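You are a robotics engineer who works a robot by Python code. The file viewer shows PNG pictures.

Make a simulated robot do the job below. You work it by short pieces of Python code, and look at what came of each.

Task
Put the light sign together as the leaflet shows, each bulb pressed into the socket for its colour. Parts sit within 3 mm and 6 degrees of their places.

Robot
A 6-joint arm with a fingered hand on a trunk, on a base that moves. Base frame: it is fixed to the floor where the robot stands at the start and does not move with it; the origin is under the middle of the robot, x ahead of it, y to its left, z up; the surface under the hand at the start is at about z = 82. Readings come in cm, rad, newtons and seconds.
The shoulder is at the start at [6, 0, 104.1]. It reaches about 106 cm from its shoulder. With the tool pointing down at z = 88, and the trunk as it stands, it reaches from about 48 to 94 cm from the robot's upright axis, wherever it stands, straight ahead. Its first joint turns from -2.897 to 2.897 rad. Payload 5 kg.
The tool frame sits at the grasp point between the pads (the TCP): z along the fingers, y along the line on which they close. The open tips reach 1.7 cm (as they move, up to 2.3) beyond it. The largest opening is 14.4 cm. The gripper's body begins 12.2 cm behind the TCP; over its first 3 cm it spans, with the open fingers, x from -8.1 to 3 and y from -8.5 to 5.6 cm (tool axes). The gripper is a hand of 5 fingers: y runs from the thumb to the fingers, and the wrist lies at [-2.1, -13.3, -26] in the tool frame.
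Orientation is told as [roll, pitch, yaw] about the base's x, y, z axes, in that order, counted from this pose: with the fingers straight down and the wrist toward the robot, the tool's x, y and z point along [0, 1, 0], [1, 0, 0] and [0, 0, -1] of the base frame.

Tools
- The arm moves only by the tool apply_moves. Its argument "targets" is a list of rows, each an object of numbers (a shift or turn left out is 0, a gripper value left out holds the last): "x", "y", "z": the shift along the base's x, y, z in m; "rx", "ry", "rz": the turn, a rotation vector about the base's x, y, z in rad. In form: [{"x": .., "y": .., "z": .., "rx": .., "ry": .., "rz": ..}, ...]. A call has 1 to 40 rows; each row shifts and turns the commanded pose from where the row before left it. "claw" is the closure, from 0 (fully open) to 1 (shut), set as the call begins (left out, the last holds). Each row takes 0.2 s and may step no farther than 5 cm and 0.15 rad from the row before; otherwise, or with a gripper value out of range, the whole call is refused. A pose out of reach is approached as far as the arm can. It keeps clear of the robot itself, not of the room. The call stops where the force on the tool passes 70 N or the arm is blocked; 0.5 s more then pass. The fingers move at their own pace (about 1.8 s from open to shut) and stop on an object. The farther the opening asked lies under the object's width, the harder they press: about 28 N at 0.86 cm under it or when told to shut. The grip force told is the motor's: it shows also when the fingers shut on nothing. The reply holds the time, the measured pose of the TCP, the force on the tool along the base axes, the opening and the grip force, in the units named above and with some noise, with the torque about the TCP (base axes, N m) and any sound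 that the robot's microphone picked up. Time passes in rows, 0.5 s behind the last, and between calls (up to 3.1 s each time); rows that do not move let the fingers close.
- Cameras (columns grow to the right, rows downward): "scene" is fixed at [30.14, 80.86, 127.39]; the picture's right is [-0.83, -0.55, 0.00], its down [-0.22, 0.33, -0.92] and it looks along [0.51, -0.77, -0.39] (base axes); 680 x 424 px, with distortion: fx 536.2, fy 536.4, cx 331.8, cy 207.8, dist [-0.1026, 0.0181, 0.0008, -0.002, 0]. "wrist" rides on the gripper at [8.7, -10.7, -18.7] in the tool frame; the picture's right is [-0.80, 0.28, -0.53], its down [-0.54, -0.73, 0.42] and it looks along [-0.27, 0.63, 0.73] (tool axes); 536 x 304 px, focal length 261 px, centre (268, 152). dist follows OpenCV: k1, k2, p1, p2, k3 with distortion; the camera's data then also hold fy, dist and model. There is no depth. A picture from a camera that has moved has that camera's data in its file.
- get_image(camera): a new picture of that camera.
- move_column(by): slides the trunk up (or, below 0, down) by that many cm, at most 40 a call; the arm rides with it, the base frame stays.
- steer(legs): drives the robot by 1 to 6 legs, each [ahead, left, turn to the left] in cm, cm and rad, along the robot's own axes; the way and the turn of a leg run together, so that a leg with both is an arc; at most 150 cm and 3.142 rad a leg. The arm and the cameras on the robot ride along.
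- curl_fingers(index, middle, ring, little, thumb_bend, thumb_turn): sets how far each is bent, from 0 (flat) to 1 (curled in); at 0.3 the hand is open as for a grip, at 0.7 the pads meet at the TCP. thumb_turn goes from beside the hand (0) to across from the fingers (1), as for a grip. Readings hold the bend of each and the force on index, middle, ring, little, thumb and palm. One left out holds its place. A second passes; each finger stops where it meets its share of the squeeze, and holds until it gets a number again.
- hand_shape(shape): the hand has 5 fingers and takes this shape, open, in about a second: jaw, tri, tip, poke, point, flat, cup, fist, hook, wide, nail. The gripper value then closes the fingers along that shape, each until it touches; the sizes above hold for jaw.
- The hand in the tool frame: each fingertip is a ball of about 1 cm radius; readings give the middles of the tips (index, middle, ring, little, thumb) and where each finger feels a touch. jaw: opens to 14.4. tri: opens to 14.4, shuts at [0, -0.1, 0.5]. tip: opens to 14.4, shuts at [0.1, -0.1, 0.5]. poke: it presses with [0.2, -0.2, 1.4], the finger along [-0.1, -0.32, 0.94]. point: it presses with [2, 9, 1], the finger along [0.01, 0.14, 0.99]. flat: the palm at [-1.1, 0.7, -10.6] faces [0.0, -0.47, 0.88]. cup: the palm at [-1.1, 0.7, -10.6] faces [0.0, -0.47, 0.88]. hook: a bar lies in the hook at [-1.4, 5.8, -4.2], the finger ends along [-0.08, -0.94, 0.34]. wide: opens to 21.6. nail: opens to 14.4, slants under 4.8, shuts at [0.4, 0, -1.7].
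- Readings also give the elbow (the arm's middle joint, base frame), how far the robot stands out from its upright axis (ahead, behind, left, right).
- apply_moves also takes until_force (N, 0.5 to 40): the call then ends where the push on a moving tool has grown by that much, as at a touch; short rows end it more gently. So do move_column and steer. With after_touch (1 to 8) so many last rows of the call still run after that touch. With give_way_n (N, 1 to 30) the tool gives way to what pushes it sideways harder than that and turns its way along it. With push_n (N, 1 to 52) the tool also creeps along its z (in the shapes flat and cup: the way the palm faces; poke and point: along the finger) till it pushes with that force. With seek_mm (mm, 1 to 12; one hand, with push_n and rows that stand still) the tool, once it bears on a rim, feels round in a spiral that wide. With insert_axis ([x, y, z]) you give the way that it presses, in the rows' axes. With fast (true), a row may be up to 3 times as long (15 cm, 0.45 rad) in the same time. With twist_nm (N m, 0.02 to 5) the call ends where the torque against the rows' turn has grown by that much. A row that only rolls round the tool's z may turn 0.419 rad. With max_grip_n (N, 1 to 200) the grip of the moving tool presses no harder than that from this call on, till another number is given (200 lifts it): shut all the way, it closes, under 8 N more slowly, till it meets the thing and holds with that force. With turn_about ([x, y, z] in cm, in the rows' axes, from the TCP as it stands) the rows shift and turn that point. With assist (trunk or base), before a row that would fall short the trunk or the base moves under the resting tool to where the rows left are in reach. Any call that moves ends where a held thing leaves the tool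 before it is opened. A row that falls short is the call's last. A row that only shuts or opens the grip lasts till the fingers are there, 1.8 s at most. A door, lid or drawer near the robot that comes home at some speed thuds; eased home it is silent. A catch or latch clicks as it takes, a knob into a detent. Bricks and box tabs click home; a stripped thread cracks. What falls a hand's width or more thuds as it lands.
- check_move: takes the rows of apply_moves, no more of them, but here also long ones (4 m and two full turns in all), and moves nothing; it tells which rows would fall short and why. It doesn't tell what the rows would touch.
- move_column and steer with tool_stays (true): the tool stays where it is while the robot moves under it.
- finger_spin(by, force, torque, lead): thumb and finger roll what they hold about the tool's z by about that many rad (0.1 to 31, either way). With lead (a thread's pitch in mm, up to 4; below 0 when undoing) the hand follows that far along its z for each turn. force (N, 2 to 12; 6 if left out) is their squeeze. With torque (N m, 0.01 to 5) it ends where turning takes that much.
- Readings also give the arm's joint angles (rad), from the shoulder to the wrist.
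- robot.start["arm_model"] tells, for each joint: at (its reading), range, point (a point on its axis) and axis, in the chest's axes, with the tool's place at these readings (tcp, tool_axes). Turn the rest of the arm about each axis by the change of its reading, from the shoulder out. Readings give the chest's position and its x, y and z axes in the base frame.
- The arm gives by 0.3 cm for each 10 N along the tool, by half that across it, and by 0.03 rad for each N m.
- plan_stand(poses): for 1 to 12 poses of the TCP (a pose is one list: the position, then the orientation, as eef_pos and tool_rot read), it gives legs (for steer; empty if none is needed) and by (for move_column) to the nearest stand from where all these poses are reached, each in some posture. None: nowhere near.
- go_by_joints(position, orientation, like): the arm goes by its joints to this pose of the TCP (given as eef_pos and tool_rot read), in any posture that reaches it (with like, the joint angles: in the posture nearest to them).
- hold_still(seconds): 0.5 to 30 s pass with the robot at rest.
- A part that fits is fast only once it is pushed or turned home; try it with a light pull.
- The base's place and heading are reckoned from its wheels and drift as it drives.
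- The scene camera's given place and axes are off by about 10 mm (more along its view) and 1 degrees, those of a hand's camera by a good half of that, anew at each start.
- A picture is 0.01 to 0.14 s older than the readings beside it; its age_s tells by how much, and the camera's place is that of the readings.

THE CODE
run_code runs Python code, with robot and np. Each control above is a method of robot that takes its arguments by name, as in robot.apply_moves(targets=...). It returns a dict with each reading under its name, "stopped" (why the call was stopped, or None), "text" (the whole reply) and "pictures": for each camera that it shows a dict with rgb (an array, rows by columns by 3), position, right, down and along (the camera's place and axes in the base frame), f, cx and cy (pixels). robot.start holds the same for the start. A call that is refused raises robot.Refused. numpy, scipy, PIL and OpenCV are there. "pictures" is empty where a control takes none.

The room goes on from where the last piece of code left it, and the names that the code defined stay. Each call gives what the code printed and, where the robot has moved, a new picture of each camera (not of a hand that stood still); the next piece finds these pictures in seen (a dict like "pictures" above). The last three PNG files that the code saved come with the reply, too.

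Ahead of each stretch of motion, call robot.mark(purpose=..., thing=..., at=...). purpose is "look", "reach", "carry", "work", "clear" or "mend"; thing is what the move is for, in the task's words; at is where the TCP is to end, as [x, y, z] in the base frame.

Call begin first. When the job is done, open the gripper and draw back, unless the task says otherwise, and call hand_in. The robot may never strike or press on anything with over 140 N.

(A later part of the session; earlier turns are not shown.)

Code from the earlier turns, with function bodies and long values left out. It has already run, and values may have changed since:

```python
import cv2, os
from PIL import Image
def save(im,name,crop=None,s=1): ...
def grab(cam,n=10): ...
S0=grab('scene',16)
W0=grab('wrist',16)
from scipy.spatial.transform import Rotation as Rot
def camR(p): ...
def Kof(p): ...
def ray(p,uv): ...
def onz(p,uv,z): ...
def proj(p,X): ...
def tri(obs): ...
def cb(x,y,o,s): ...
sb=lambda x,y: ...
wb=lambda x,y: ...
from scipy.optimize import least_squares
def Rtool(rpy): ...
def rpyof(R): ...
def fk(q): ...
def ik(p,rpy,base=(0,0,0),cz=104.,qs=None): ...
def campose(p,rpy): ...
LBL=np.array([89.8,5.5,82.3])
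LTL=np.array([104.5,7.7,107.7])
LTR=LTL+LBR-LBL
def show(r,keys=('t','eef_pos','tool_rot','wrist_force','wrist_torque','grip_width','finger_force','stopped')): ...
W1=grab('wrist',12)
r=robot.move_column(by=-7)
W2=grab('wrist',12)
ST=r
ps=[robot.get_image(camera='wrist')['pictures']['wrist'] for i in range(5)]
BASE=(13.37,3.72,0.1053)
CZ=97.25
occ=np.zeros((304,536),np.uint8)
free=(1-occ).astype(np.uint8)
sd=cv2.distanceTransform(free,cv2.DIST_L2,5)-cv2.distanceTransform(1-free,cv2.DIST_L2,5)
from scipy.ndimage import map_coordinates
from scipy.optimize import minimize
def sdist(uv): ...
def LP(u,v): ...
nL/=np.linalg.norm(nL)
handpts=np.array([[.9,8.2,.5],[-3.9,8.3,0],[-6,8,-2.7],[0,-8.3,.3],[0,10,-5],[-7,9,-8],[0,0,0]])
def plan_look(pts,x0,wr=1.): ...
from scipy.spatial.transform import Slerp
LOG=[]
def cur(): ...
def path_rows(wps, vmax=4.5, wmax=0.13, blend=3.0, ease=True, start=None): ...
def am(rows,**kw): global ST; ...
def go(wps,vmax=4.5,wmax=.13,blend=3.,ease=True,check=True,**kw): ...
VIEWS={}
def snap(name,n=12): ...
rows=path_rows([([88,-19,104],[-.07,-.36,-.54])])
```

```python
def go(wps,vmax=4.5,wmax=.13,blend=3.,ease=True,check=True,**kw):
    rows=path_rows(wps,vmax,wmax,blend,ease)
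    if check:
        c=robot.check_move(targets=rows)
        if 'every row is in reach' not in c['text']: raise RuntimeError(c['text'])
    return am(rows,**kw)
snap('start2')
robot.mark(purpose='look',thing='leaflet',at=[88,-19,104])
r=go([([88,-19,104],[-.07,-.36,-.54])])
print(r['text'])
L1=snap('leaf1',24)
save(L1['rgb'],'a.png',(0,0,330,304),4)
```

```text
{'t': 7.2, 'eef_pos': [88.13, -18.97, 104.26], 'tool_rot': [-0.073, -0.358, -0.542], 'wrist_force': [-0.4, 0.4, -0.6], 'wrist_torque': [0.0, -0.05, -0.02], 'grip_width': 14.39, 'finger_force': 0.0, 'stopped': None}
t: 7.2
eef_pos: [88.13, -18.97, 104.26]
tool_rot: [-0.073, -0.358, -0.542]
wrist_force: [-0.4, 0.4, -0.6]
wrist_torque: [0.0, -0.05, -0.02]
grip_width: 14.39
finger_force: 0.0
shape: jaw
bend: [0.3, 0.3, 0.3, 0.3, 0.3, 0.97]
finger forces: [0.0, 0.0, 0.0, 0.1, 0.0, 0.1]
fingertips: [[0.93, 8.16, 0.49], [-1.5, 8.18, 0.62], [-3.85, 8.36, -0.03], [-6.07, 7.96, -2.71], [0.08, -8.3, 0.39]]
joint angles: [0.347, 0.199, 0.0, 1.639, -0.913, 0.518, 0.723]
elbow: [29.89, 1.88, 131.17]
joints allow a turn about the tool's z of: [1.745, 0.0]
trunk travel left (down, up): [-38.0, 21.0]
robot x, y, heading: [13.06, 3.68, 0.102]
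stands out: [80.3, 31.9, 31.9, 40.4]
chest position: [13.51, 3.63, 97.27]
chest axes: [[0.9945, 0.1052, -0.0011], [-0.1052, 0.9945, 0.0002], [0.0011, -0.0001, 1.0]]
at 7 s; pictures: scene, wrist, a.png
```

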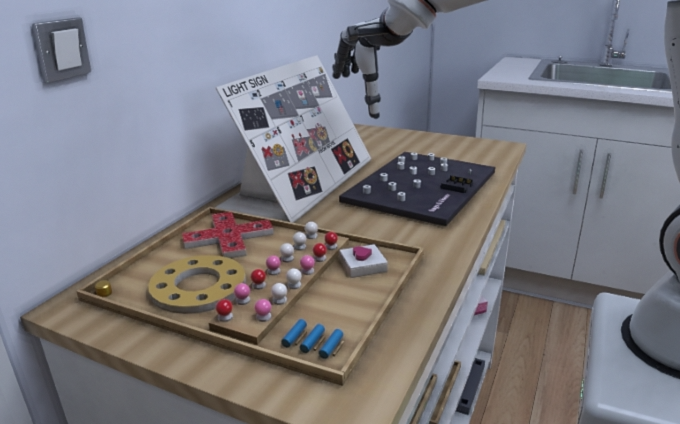

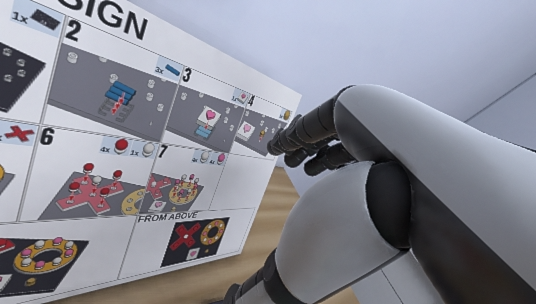

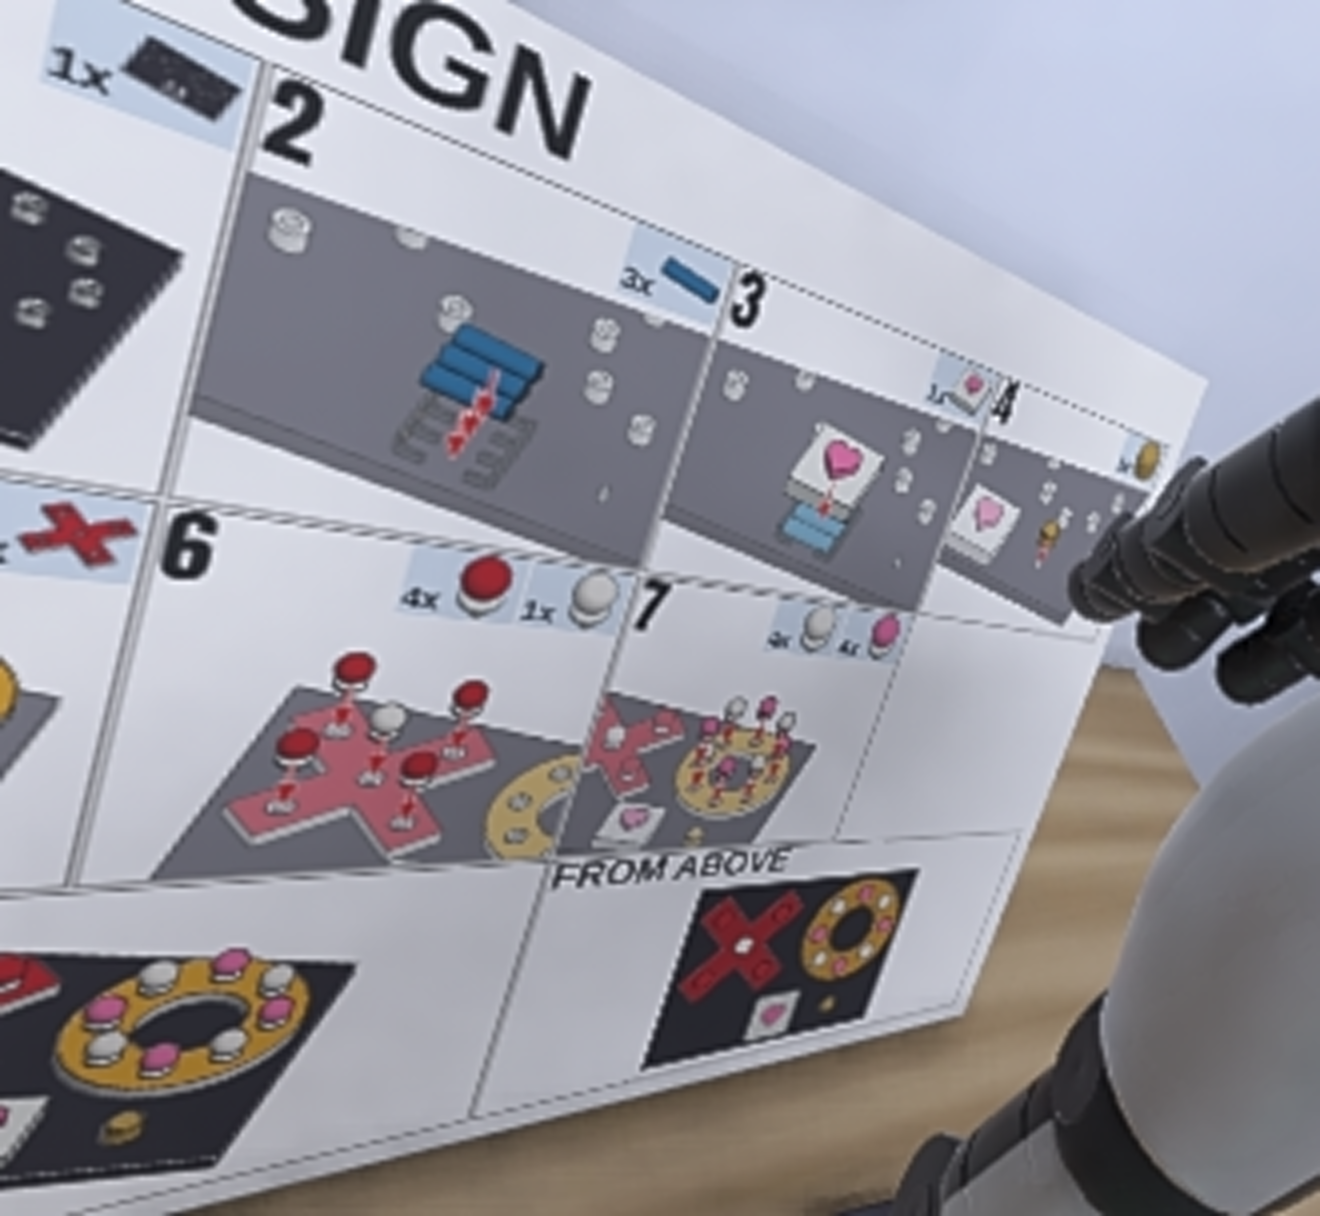

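```python
def grabf(cam,n):
    return np.mean([robot.get_image(camera=cam)['pictures'][cam]['rgb'].astype(np.float32) for i in range(n)],0)
F=grabf('wrist',80); F8=np.clip(F+.5,0,255).astype(np.uint8)
def savel(im,name,crop,s):
    im=cv2.resize(im[crop[1]:crop[3],crop[0]:crop[2]],None,fx=s,fy=s,interpolation=cv2.INTER_LANCZOS4); Image.fromarray(np.clip(im,0,255).astype(np.uint8)).save(name)
savel(F,'a.png',(90,55,190,130),13)
def warp(im,src,W,H,name):
    M=cv2.getPerspectiveTransform(np.float32(src),np.float32([(40,40),(W-40,40),(W-40,H-40),(40,H-40)]))
    Image.fromarray(np.clip(cv2.warpPerspective(im,M,(W,H),flags=cv2.INTER_LANCZOS4),0,255).astype(np.uint8)).save(name)
c4=lambda x,y: cb(x,y,(0,0),4)
warp(F,[c4(703,889),c4(920,869),c4(862,1017),c4(640,1069)],1150,820,'b.png')
savel(F,'c.png',(170,85,290,160),11)
```

```text
at 7 s; pictures: a.png, b.png, c.png
```

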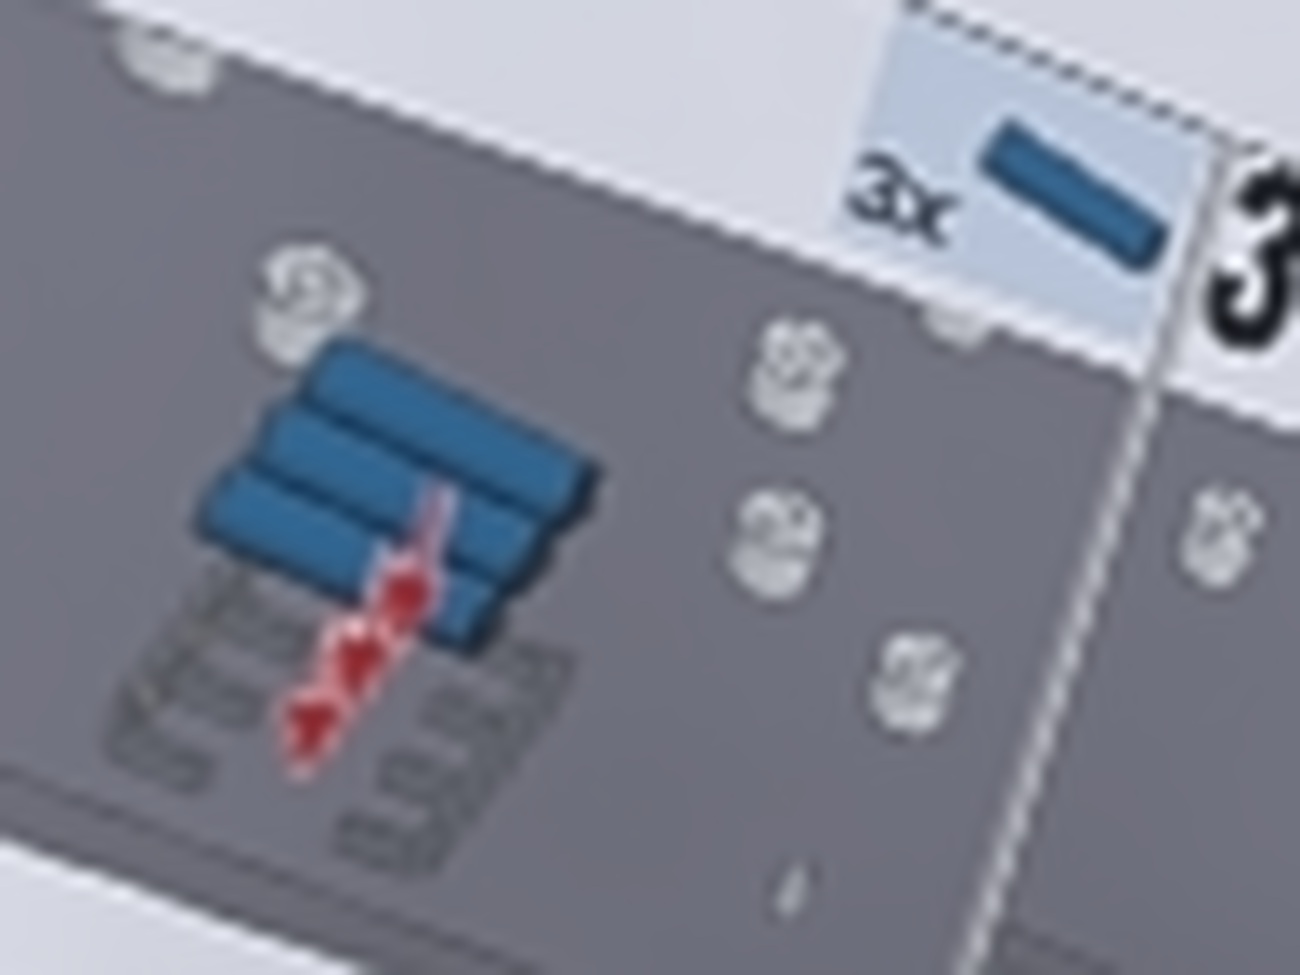

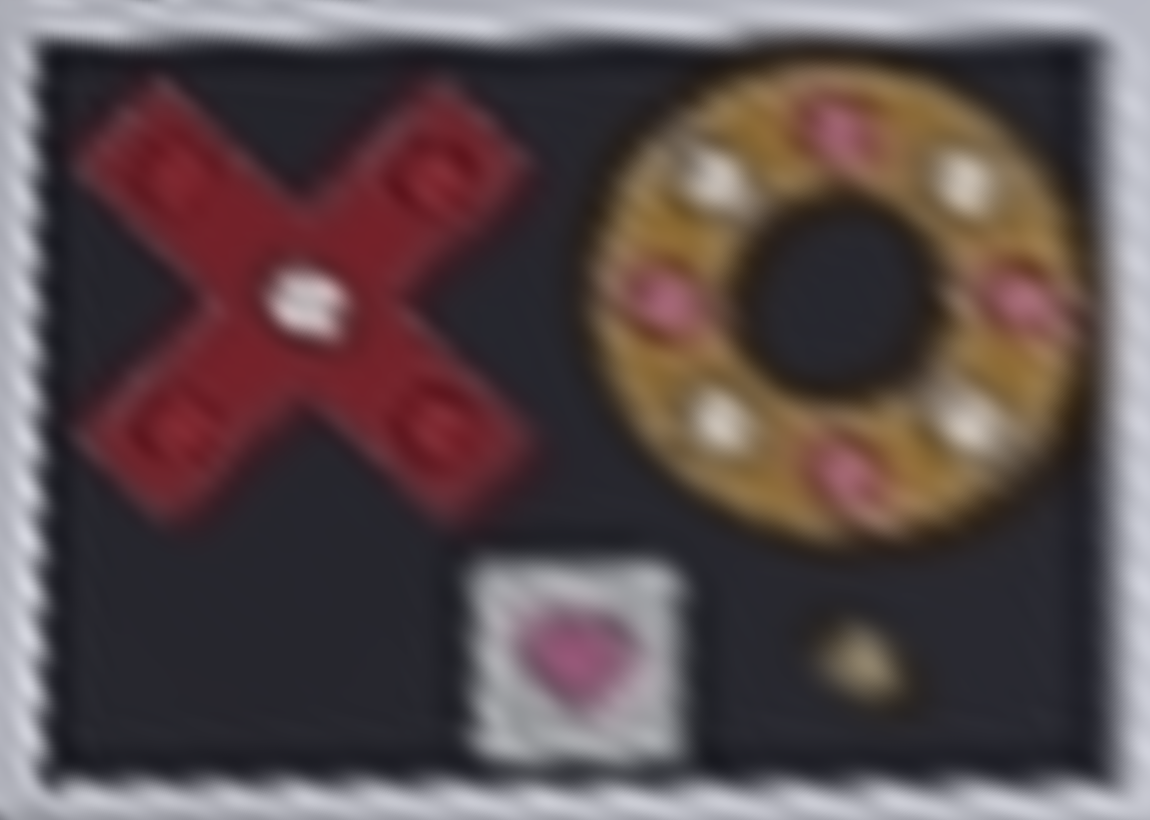

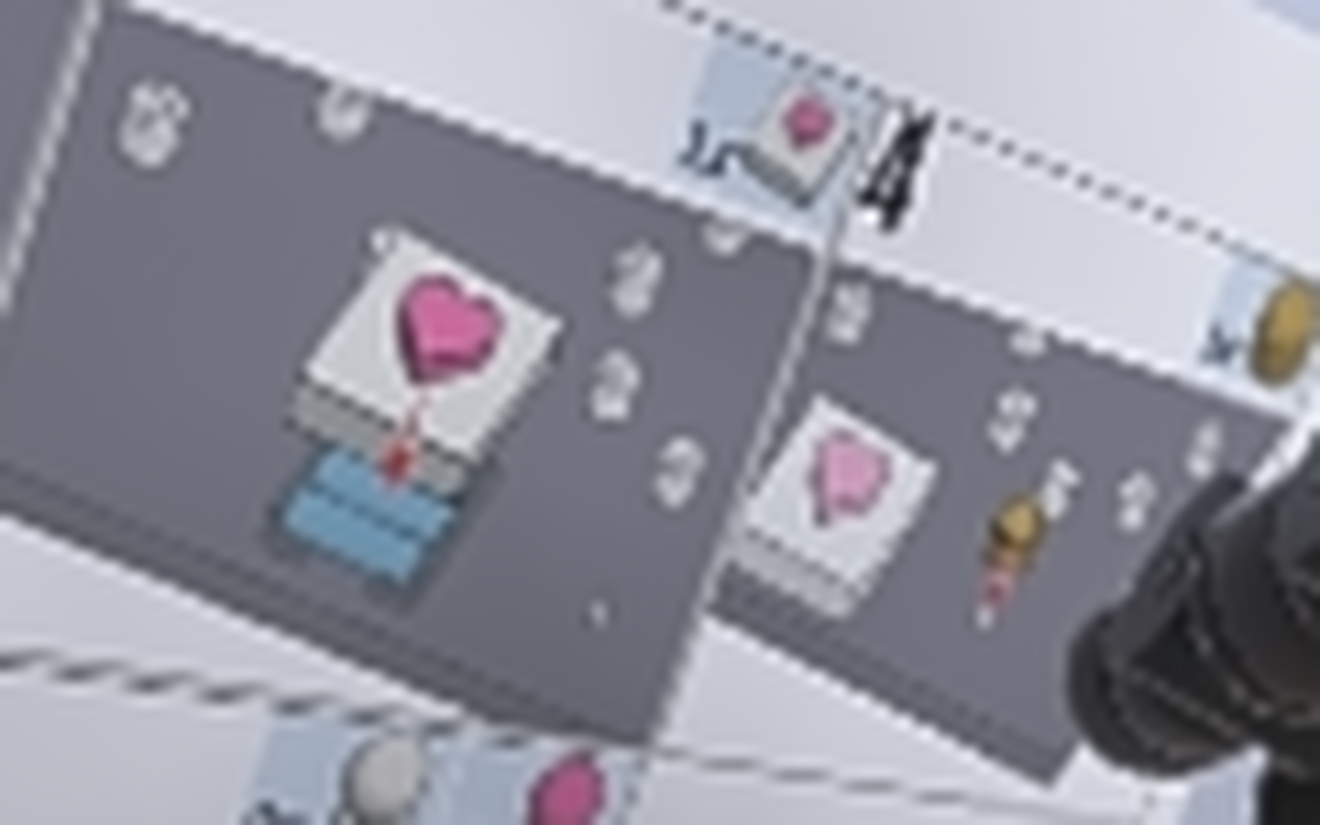

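```python
Bc=np.array([[87,-8,83.5],[90,-46,83.5],[64,-47,83.5],[62,-10,83.5],[76,-47,83.5],[76,-9,83.5]])
for wr in (1,4):
    x,uv=plan_look(Bc,np.array([72,-45,100,0,0,-0.4]),wr)
    print(x,uv.ravel(),ik(x[:3],x[3:],BASE,CZ))
for p,o in [([72,-45,98],[0,0,-.5]),([74,-44,96],[0,0,-.7]),([76,-42,94],[0,0,-.3])]:
    print(p,o,proj(campose(p,o),Bc).ravel(),sdist(proj(campose(p,o),Bc)),proj(campose(p,o),[[68,-29,84]]))
```

```text
[ 64.56 -27.93 109.54  -0.29   0.24  -0.51] [ 36.55   5.96 263.8   85.7  255.36 204.45   5.85 203.41 261.06 148.    25.07  88.49] (array([ 0.63,  0.1 ,  0.  ,  1.44, -0.64,  1.4 , -0.49]), 0.0)
[ 66.94 -32.31 105.84  -0.12   0.31  -0.25] [ 86.61  10.29 298.24 110.94 267.95 239.     5.85 182.93 284.86 176.32  55.76  78.98] (array([ 0.78,  0.31,  0.  ,  1.23, -0.38,  1.49, -0.92]), 0.0)
[72, -45, 98] [0, 0, -0.5] [-265.78   57.64  209.6   120.68  225.52  307.94 -628.08  541.07  220.16  208.   -367.11  198.6 ] [-266.78   61.8    -9.66 -673.08   58.81 -368.11] [ 33.95 294.29]
[74, -44, 96] [0, 0, -0.7] [-461.5   157.69  200.56  121.91  256.31  315.32 -779.37  945.2   230.69  214.9  -548.3   389.77] [ -462.5     70.59   -45.86 -1011.27    46.92  -556.53] [ 57.12 358.36]
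[76, -42, 94] [0, 0, -0.3] [-151.16   23.68  256.73  142.95  249.57  361.83 -691.03  485.93  256.81  239.43 -283.44  140.59] [-152.16   10.28  -87.19 -716.24   16.68 -284.44] [ 51.91 308.03]
at 7 s; pictures: none, as the robot has not moved
```

```python
robot.mark(purpose='look',thing='board with sockets and battery holder',at=[68,-33,103])
r=go([([68,-33,103],[-.12,.25,-.3])])
B1=snap('board1',24)
save(B1['rgb'],'a.png',(0,0,330,304),4)
```

```text
{'t': 9.2, 'eef_pos': [68.09, -33.23, 102.71], 'tool_rot': [-0.109, 0.248, -0.299], 'wrist_force': [-0.3, -0.6, -0.6], 'wrist_torque': [-0.01, -0.02, -0.01], 'grip_width': 14.39, 'finger_force': 0.1, 'stopped': None}
at 9 s; pictures: scene, wrist, a.png
```

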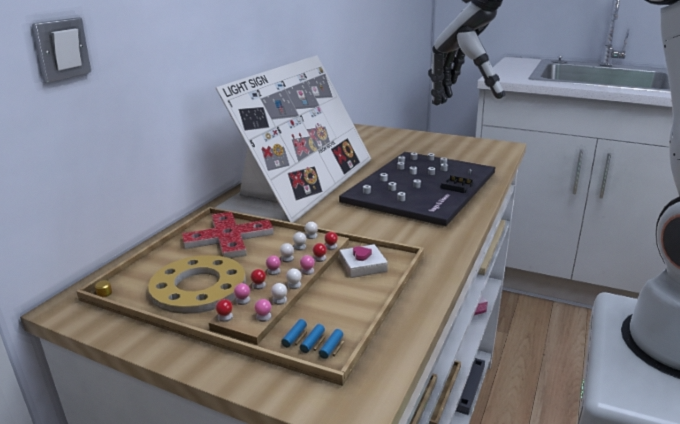

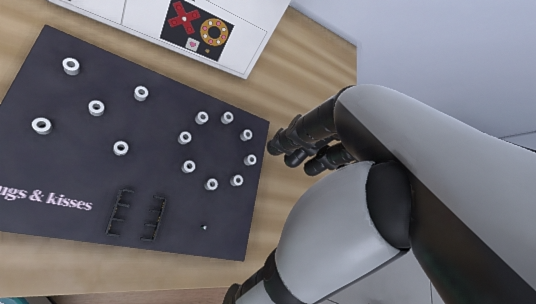

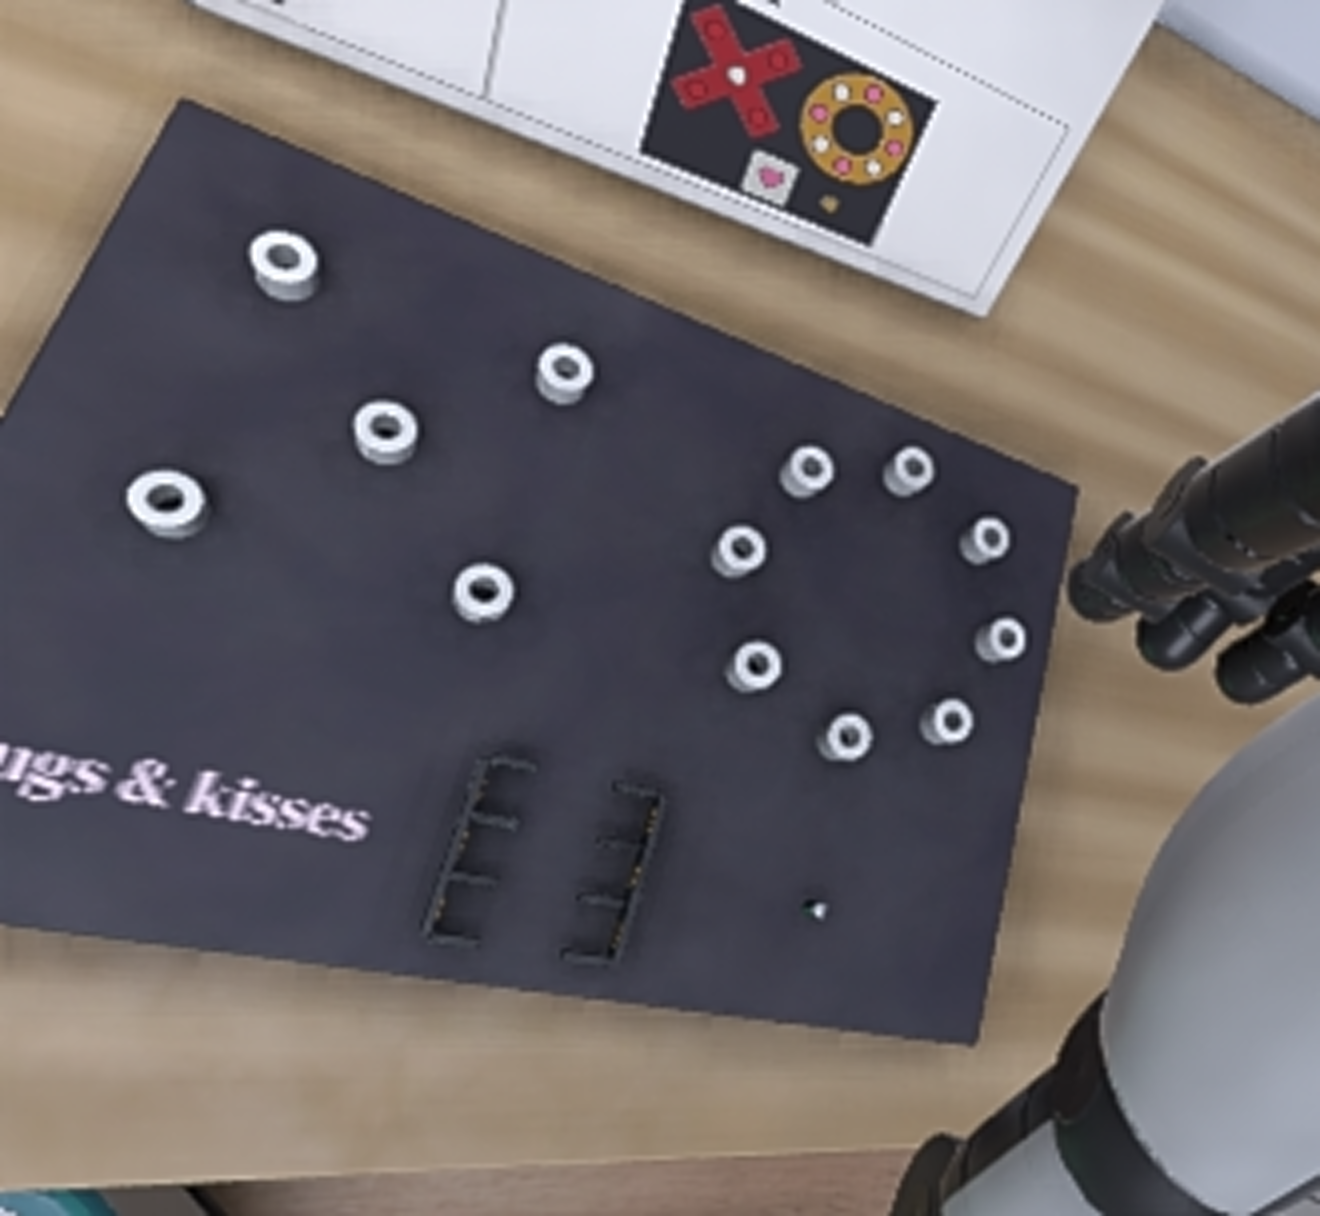

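```python
robot.mark(purpose='reach',thing='first battery',at=[63,35,92])
r=robot.hand_shape(shape='nail'); ST=r; print(r['text'])
B1b=snap('board1b',12)
r=go([([68,-17,98],[-.03,.06,0.0])],claw=0.8); print(r['text'])
B2=snap('board2',24)
save(B2['rgb'],'a.png',None,2.6)
```

```text
t: 10.1
eef_pos: [68.12, -33.22, 102.72]
tool_rot: [-0.113, 0.249, -0.303]
wrist_force: [-0.1, -0.3, -0.2]
wrist_torque: [-0.03, 0.02, -0.01]
grip_width: 13.58
finger_force: 0.1
shape: nail
bend: [0.31, 0.92, 0.94, 0.93, 0.31, 0.97]
finger forces: [0.0, 0.1, 0.0, 0.0, 0.1, 0.1]
fingertips: [[-0.08, 8.07, 0.39], [-1.31, -0.46, -6.5], [-3.58, -0.99, -7.61], [-5.26, -1.32, -8.11], [0.08, -8.3, 0.39]]
joint angles: [0.787, 0.288, 0.0, 1.349, -0.297, 1.297, -0.808]
elbow: [30.15, -4.23, 130.1]
trunk travel left (down, up): [-38.0, 21.0]
robot x, y, heading: [13.06, 3.68, 0.102]
stands out: [59.8, 31.9, 31.9, 51.7]
chest position: [13.48, 3.58, 97.28]
chest axes: [[0.9945, 0.1052, -0.0007], [-0.1052, 0.9945, 0.0007], [0.0008, -0.0006, 1.0]]
{'t': 12.8, 'eef_pos': [67.81, -16.91, 98.22], 'tool_rot': [-0.037, 0.062, 0.005], 'wrist_force': [0.3, 1.0, -0.3], 'wrist_torque': [-0.04, 0.01, -0.03], 'grip_width': 3.43, 'finger_force': 0.2, 'stopped': None}
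t: 12.8
eef_pos: [67.81, -16.91, 98.22]
tool_rot: [-0.037, 0.062, 0.005]
wrist_force: [0.3, 1.0, -0.3]
wrist_torque: [-0.04, 0.01, -0.03]
grip_width: 3.43
finger_force: 0.2
shape: nail
bend: [0.71, 0.93, 0.95, 0.96, 0.48, 1.0]
finger forces: [0.0, 0.0, 0.1, 0.1, 0.0, 0.0]
fingertips: [[0.27, 2.53, -1.59], [-1.28, -0.59, -6.71], [-3.59, -0.98, -7.85], [-5.13, -1.19, -8.71], [0.17, -2.91, -1.73]]
joint angles: [0.654, -0.042, 0.0, 1.895, 0.131, 0.93, -1.009]
elbow: [21.46, 2.7, 132.97]
joints allow a turn about the tool's z of: [2.793, -1.571]
trunk travel left (down, up): [-38.0, 21.0]
robot x, y, heading: [13.07, 3.68, 0.102]
stands out: [60.7, 31.9, 31.9, 35.0]
chest position: [13.46, 3.62, 97.27]
chest axes: [[0.9944, 0.1052, -0.0005], [-0.1052, 0.9944, 0.0002], [0.0005, -0.0002, 1.0]]
at 13 s; pictures: scene, wrist, a.png
```

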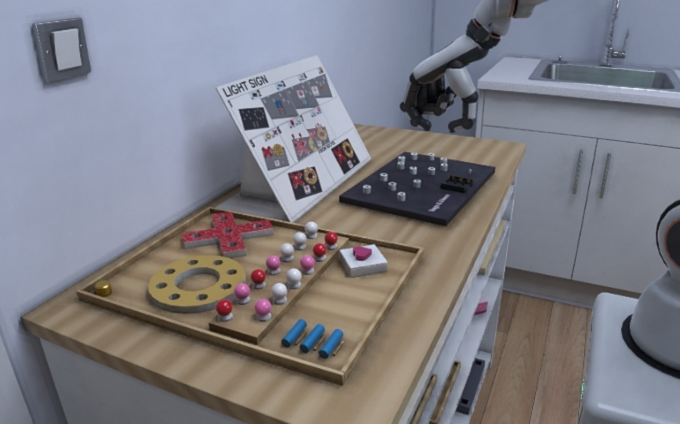

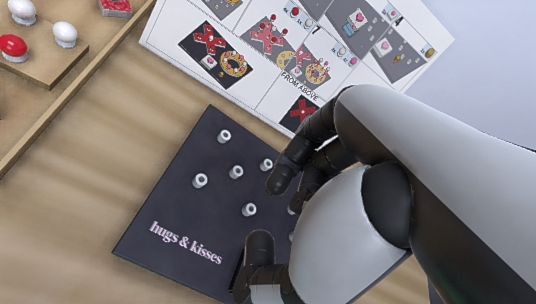

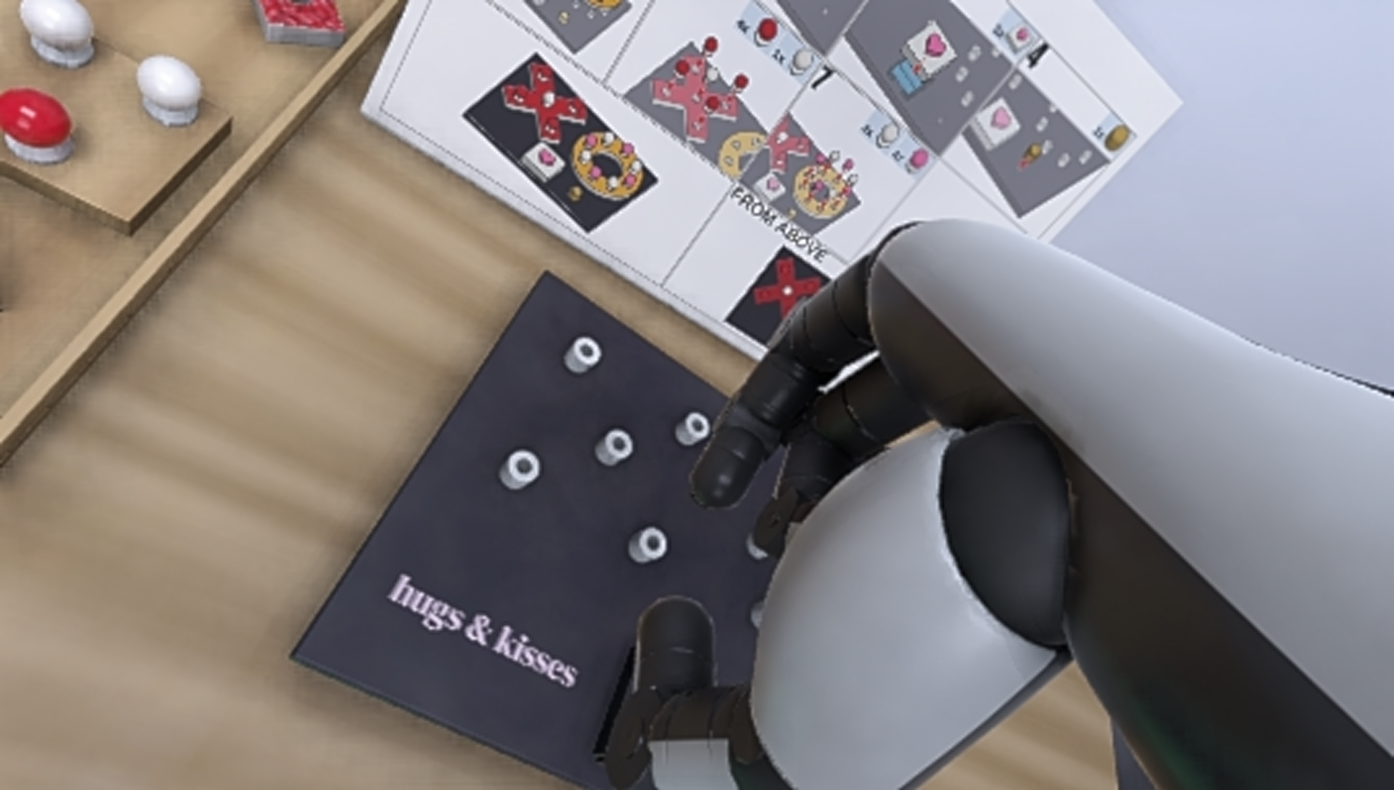

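```python
S1=grab('scene',8)
save(S1['rgb'],'a.png',(385,40,505,145),10)
save(B2['rgb'],'b.png',(220,120,340,304),6)
p,R=cur()
print(proj(S1,p+np.array(ST['fingertips'])@R.T), proj(B2,p+np.array(ST['fingertips'])@R.T))
```

```text
[[433.56 130.94]
 [451.41 104.94]
 [457.62  96.9 ]
 [461.45  91.13]
 [459.72 132.62]] [[283.42 177.58]
 [333.26 198.94]
 [370.2  216.04]
 [397.29 226.92]
 [267.7  234.67]]
at 13 s; pictures: a.png, b.png
```

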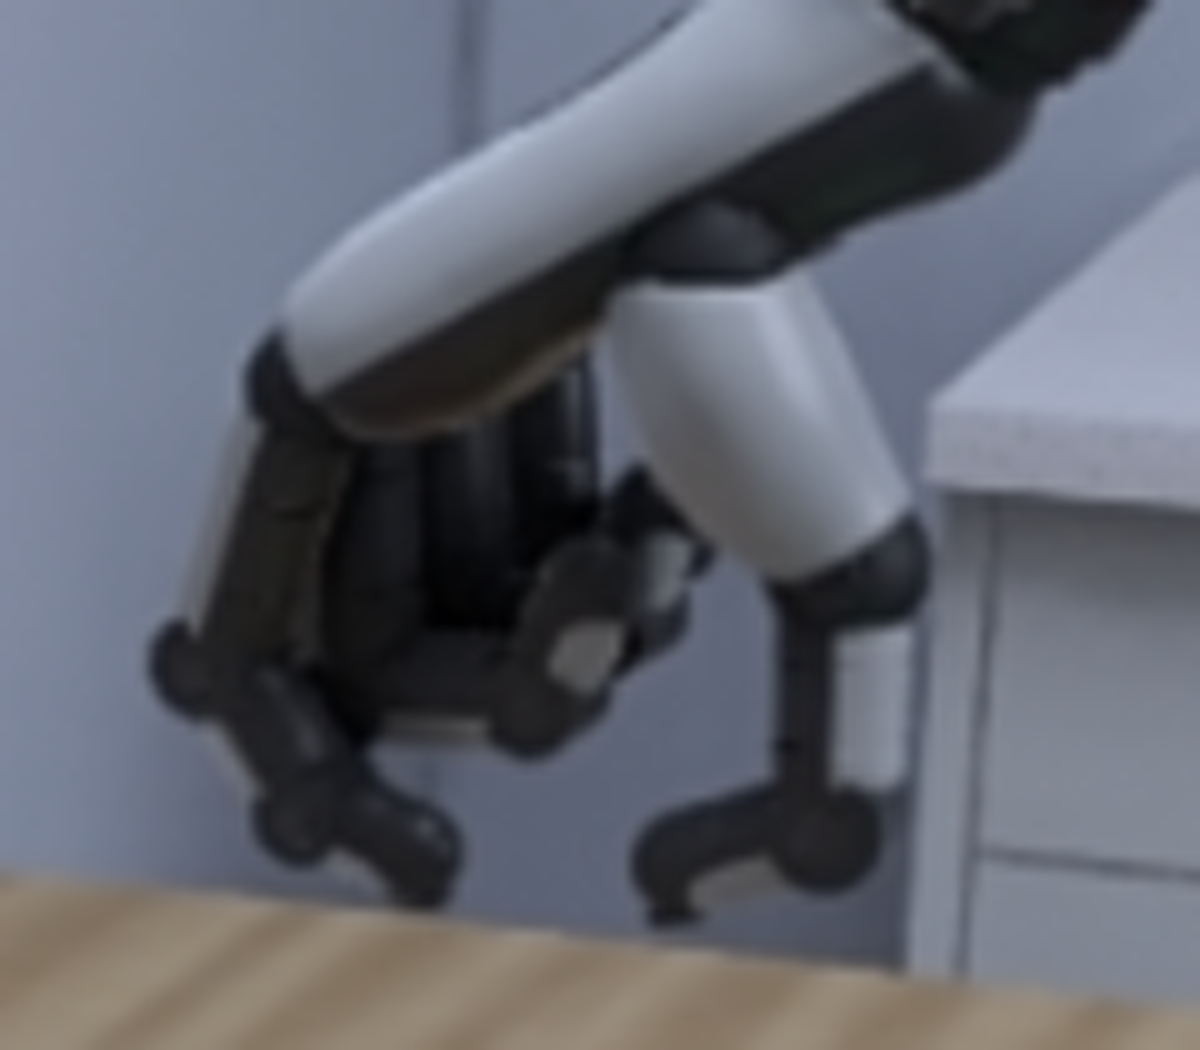

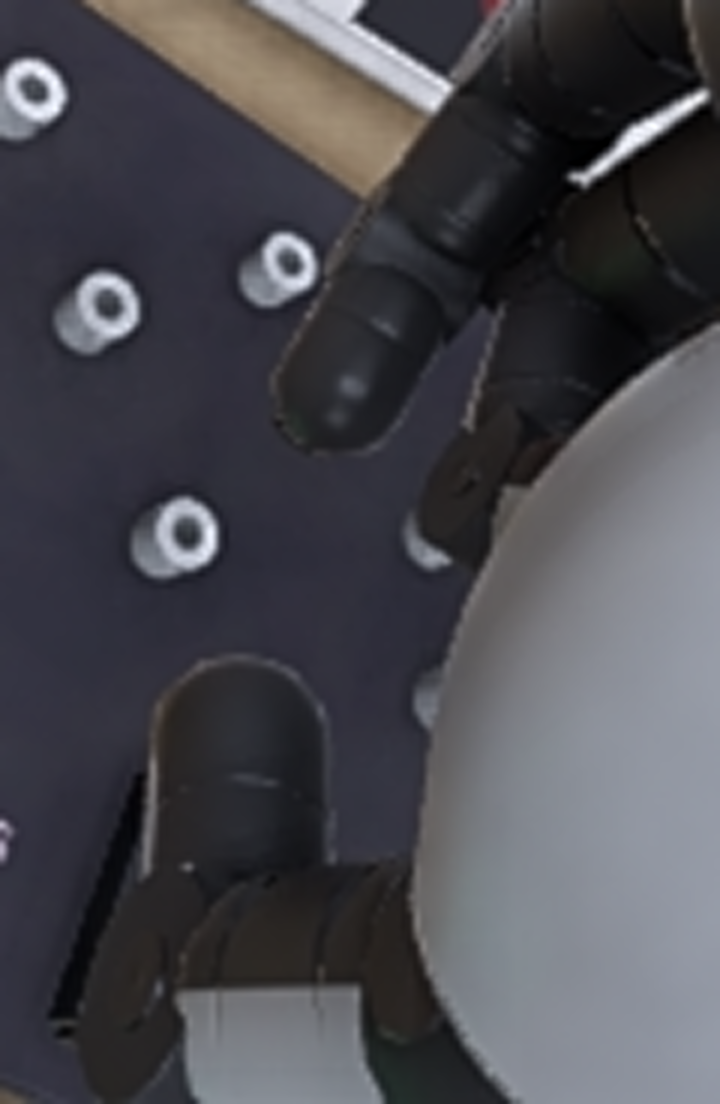

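```python
def sample(im,uv):
    uv=np.asarray(uv,np.float32)
    return cv2.remap(im.astype(np.float32),uv[...,0],uv[...,1],cv2.INTER_CUBIC,borderMode=cv2.BORDER_REPLICATE)
def topview(p,c,z,half,s=30,yaw=0.):
    hx,hy=(half,half) if np.isscalar(half) else half
    a=(np.arange(int(2*hx*s))+.5)/s-hx; b=(np.arange(int(2*hy*s))+.5)/s-hy
    A,B=np.meshgrid(-a,-b,indexing='ij')   # up = +x, left = +y
    X=c[0]+A*np.cos(yaw)-B*np.sin(yaw);Y=c[1]+A*np.sin(yaw)+B*np.cos(yaw)
    uv=proj(p,np.c_[X.ravel(),Y.ravel(),np.full(X.size,z)]).reshape(X.shape+(2,))
    return np.clip(sample(p['rgb'],uv),0,255).astype(np.uint8)
def circ(p,C,r,w,sphere=False,feat=None,sign=0,ang=None,fixr=False,it=3,n=48):
    # edge fit of a circle (flat, or a ball's outline) near C; returns centre, radius, rms
    C=np.array(C,float); im=p['rgb'].astype(np.float32)
    if feat is not None: im=feat(im)
    th=np.linspace(0,2*np.pi,n,endpoint=False) if ang is None else np.array(ang)
    for k in range(it):
        if sphere:
            v=C-p['position'];v/=np.linalg.norm(v);e1=np.array([0,0,1.])-v*v[2];e1/=np.linalg.norm(e1);e2=np.cross(v,e1)
        else: e1=np.array([1.,0,0]);e2=np.array([0,1.,0])
        rs=r+np.linspace(-w,w,41); D=np.outer(np.cos(th),e1)+np.outer(np.sin(th),e2)
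        uv=proj(p,(C+D[:,None,:]*rs[None,:,None]).reshape(-1,3)).reshape(len(th),41,2)
        pr=sample(im,uv); g=np.gradient(pr,axis=1)
        g=np.linalg.norm(g,axis=2) if g.ndim==3 else (np.abs(g) if sign==0 else sign*g)
        g=cv2.GaussianBlur(g.astype(np.float32),(9,1),2.0)
        j=g.argmax(1); wt=np.clip(g.max(1),0,None); wt=np.minimum(wt/(np.median(wt)+1e-6),1)*((j>0)&(j<40))
        e=rs[j]; E=np.c_[e*np.cos(th),e*np.sin(th)]
        s=least_squares(lambda x:np.r_[wt*(np.linalg.norm(E-x[:2],axis=1)-x[2]),(100 if fixr else 0)*(x[2]-r)],[0,0,r],loss='cauchy',f_scale=.03)
        C=C+s.x[0]*e1+s.x[1]*e2; r=s.x[2]
    return C,r,float(np.median(np.abs(s.fun)))
gray=lambda im: im.mean(2)
OBS={}  # (view,point)->uv
VW=dict(S0=S0,W0=W0,W1=W1,W2=W2,L1=L1,B1=B1,B2=B2)
def addc(vn,pn,uv,z,r,w,**k):
    p=VW[vn];C,rr,e=circ(p,onz(p,uv,z),r,w,**k);OBS[vn,pn]=proj(p,C);print(vn,pn,np.round(uv,1),OBS[vn,pn],C,round(rr,2),round(e,3))
sk=dict(XNW=(283,257),XNE=(566,368),XC=(386,427),XSW=(165,498),XSE=(484,590),ONW=(811,468),ON=(913,467),ONE=(990,537),OE=(1006,637),OSE=(952,720),OS=(849,736),OSW=(757,664),OW=(742,548))
for n,u in sk.items(): addc('B1',n,c4(*u),84.5,.4,.25,feat=gray,sign=1)
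for n,u in dict(XNW=(586,351),XNE=(696,425),XC=(618,443),XSW=(522,466),XSE=(651,543)).items(): addc('B2',n,cb(*u,(0,0),2.6),84.5,.4,.25,feat=gray,sign=1)
sc=lambda x,y: cb(x,y,(330,135),7)
for n,u in dict(XNW=(259,360),XNE=(377,275),XC=(437,339),XSW=(501,409),XSE=(611,320),ONW=(497,196),ON=(501,157),ONE=(589,131),OE=(708,135),OSE=(797,166),OS=(801,208),OSW=(712,233),OW=(583,229)).items(): OBS['S0',n]=np.array(sc(*u))
for n in sk: print(n,*tri([(VW[v],OBS[v,n]) for v in VW if (v,n) in OBS]))
save(W1['rgb'],'a.png',(70,10,330,290),4.5); save(W2['rgb'],'b.png',(70,30,330,304),4.5)
```

```text
B1 XNW [70.4 63.9] [70.43 63.69] [ 81.07 -12.25  84.5 ] 0.41 0.004
B1 XNE [141.1  91.6] [141.14  91.45] [ 81.24 -20.53  84.5 ] 0.41 0.011
B1 XC [ 96.1 106.4] [ 95.96 106.16] [ 77.03 -16.47  84.5 ] 0.41 0.01
B1 XSW [ 40.9 124.1] [ 40.92 124.07] [ 72.81 -12.4   84.5 ] 0.4 0.011
B1 XSE [120.6 147.1] [120.55 146.93] [ 72.99 -20.7   84.5 ] 0.42 0.001
B1 ONW [202.4 116.6] [202.52 116.36] [ 81.29 -29.54  84.5 ] 0.41 0.01
B1 ON [227.9 116.4] [228.1 116.3] [ 83.02 -33.48  84.5 ] 0.41 0.007
B1 ONE [247.1 133.9] [247.47 133.89] [ 81.45 -37.54  84.5 ] 0.4 0.014
B1 OE [251.1 158.9] [251.44 159.02] [ 77.52 -39.29  84.5 ] 0.39 0.011
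B1 OSE [237.6 179.6] [237.85 179.8 ] [ 73.47 -37.75  84.5 ] 0.4 0.011
B1 OS [211.9 183.6] [212.   183.62] [ 71.74 -33.78  84.5 ] 0.4 0.01
B1 OSW [188.9 165.6] [189.07 165.53] [ 73.33 -29.74  84.5 ] 0.4 0.01
B1 OW [185.1 136.6] [185.22 136.44] [ 77.28 -27.98  84.5 ] 0.4 0.011
B2 XNW [225.1 134.7] [225.2  134.42] [ 81.26 -12.56  84.5 ] 0.4 0.01
B2 XNE [267.4 163.2] [267.91 163.16] [ 81.49 -20.84  84.5 ] 0.41 0.011
B2 XC [237.4 170.1] [237.63 170.27] [ 77.27 -16.82  84.5 ] 0.4 0.012
B2 XSW [200.5 178.9] [201.13 178.83] [ 73.05 -12.8   84.5 ] 0.41 0.011
B2 XSE [250.1 208.5] [250.84 208.42] [ 73.24 -21.1   84.5 ] 0.4 0.008
XNW [ 81.31 -12.24  85.97] [array([6.8, 4.4]), array([-0.5, -7.2]), array([ 2.5, -5.5])]
XNE [ 81.39 -20.19  86.3 ] [array([7.1, 4.3]), array([-0.5, -7.1]), array([ 2.9, -5.6])]
XC [ 77.26 -16.3   86.35] [array([7.2, 3.8]), array([-1.1, -7.1]), array([ 3. , -5.9])]
XSW [ 73.16 -12.43  86.38] [array([7.4, 3.3]), array([-1.5, -7.3]), array([ 3.1, -6.3])]
XSE [ 73.25 -20.28  86.75] [array([7.3, 3. ]), array([-1.8, -6.7]), array([ 3.4, -6.3])]
ONW [ 81.68 -28.6   87.05] [array([5.7, 2.2]), array([ 0.3, -9.9])]
ON [ 83.34 -32.3   87.11] [array([5.7, 2.2]), array([ 0.5, -9.7])]
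ONE [ 81.68 -35.9   87.51] [array([5.8, 1.8]), array([ 0.2, -9.5])]
OE [ 77.81 -37.28  87.87] [array([5.7, 1.2]), array([-0.3, -9.2])]
OSE [ 73.96 -35.8   87.97] [array([5.4, 0.6]), array([-0.6, -8.9])]
OS [ 72.38 -32.27  87.76] [array([5.4, 0.6]), array([-0.6, -9.1])]
OSW [ 73.94 -28.64  87.5 ] [array([5.6, 1.1]), array([-0.3, -9.6])]
OW [ 77.8  -27.1   87.17] [array([5.7, 1.7]), array([  0., -10.])]
at 13 s; pictures: a.png, b.png
```

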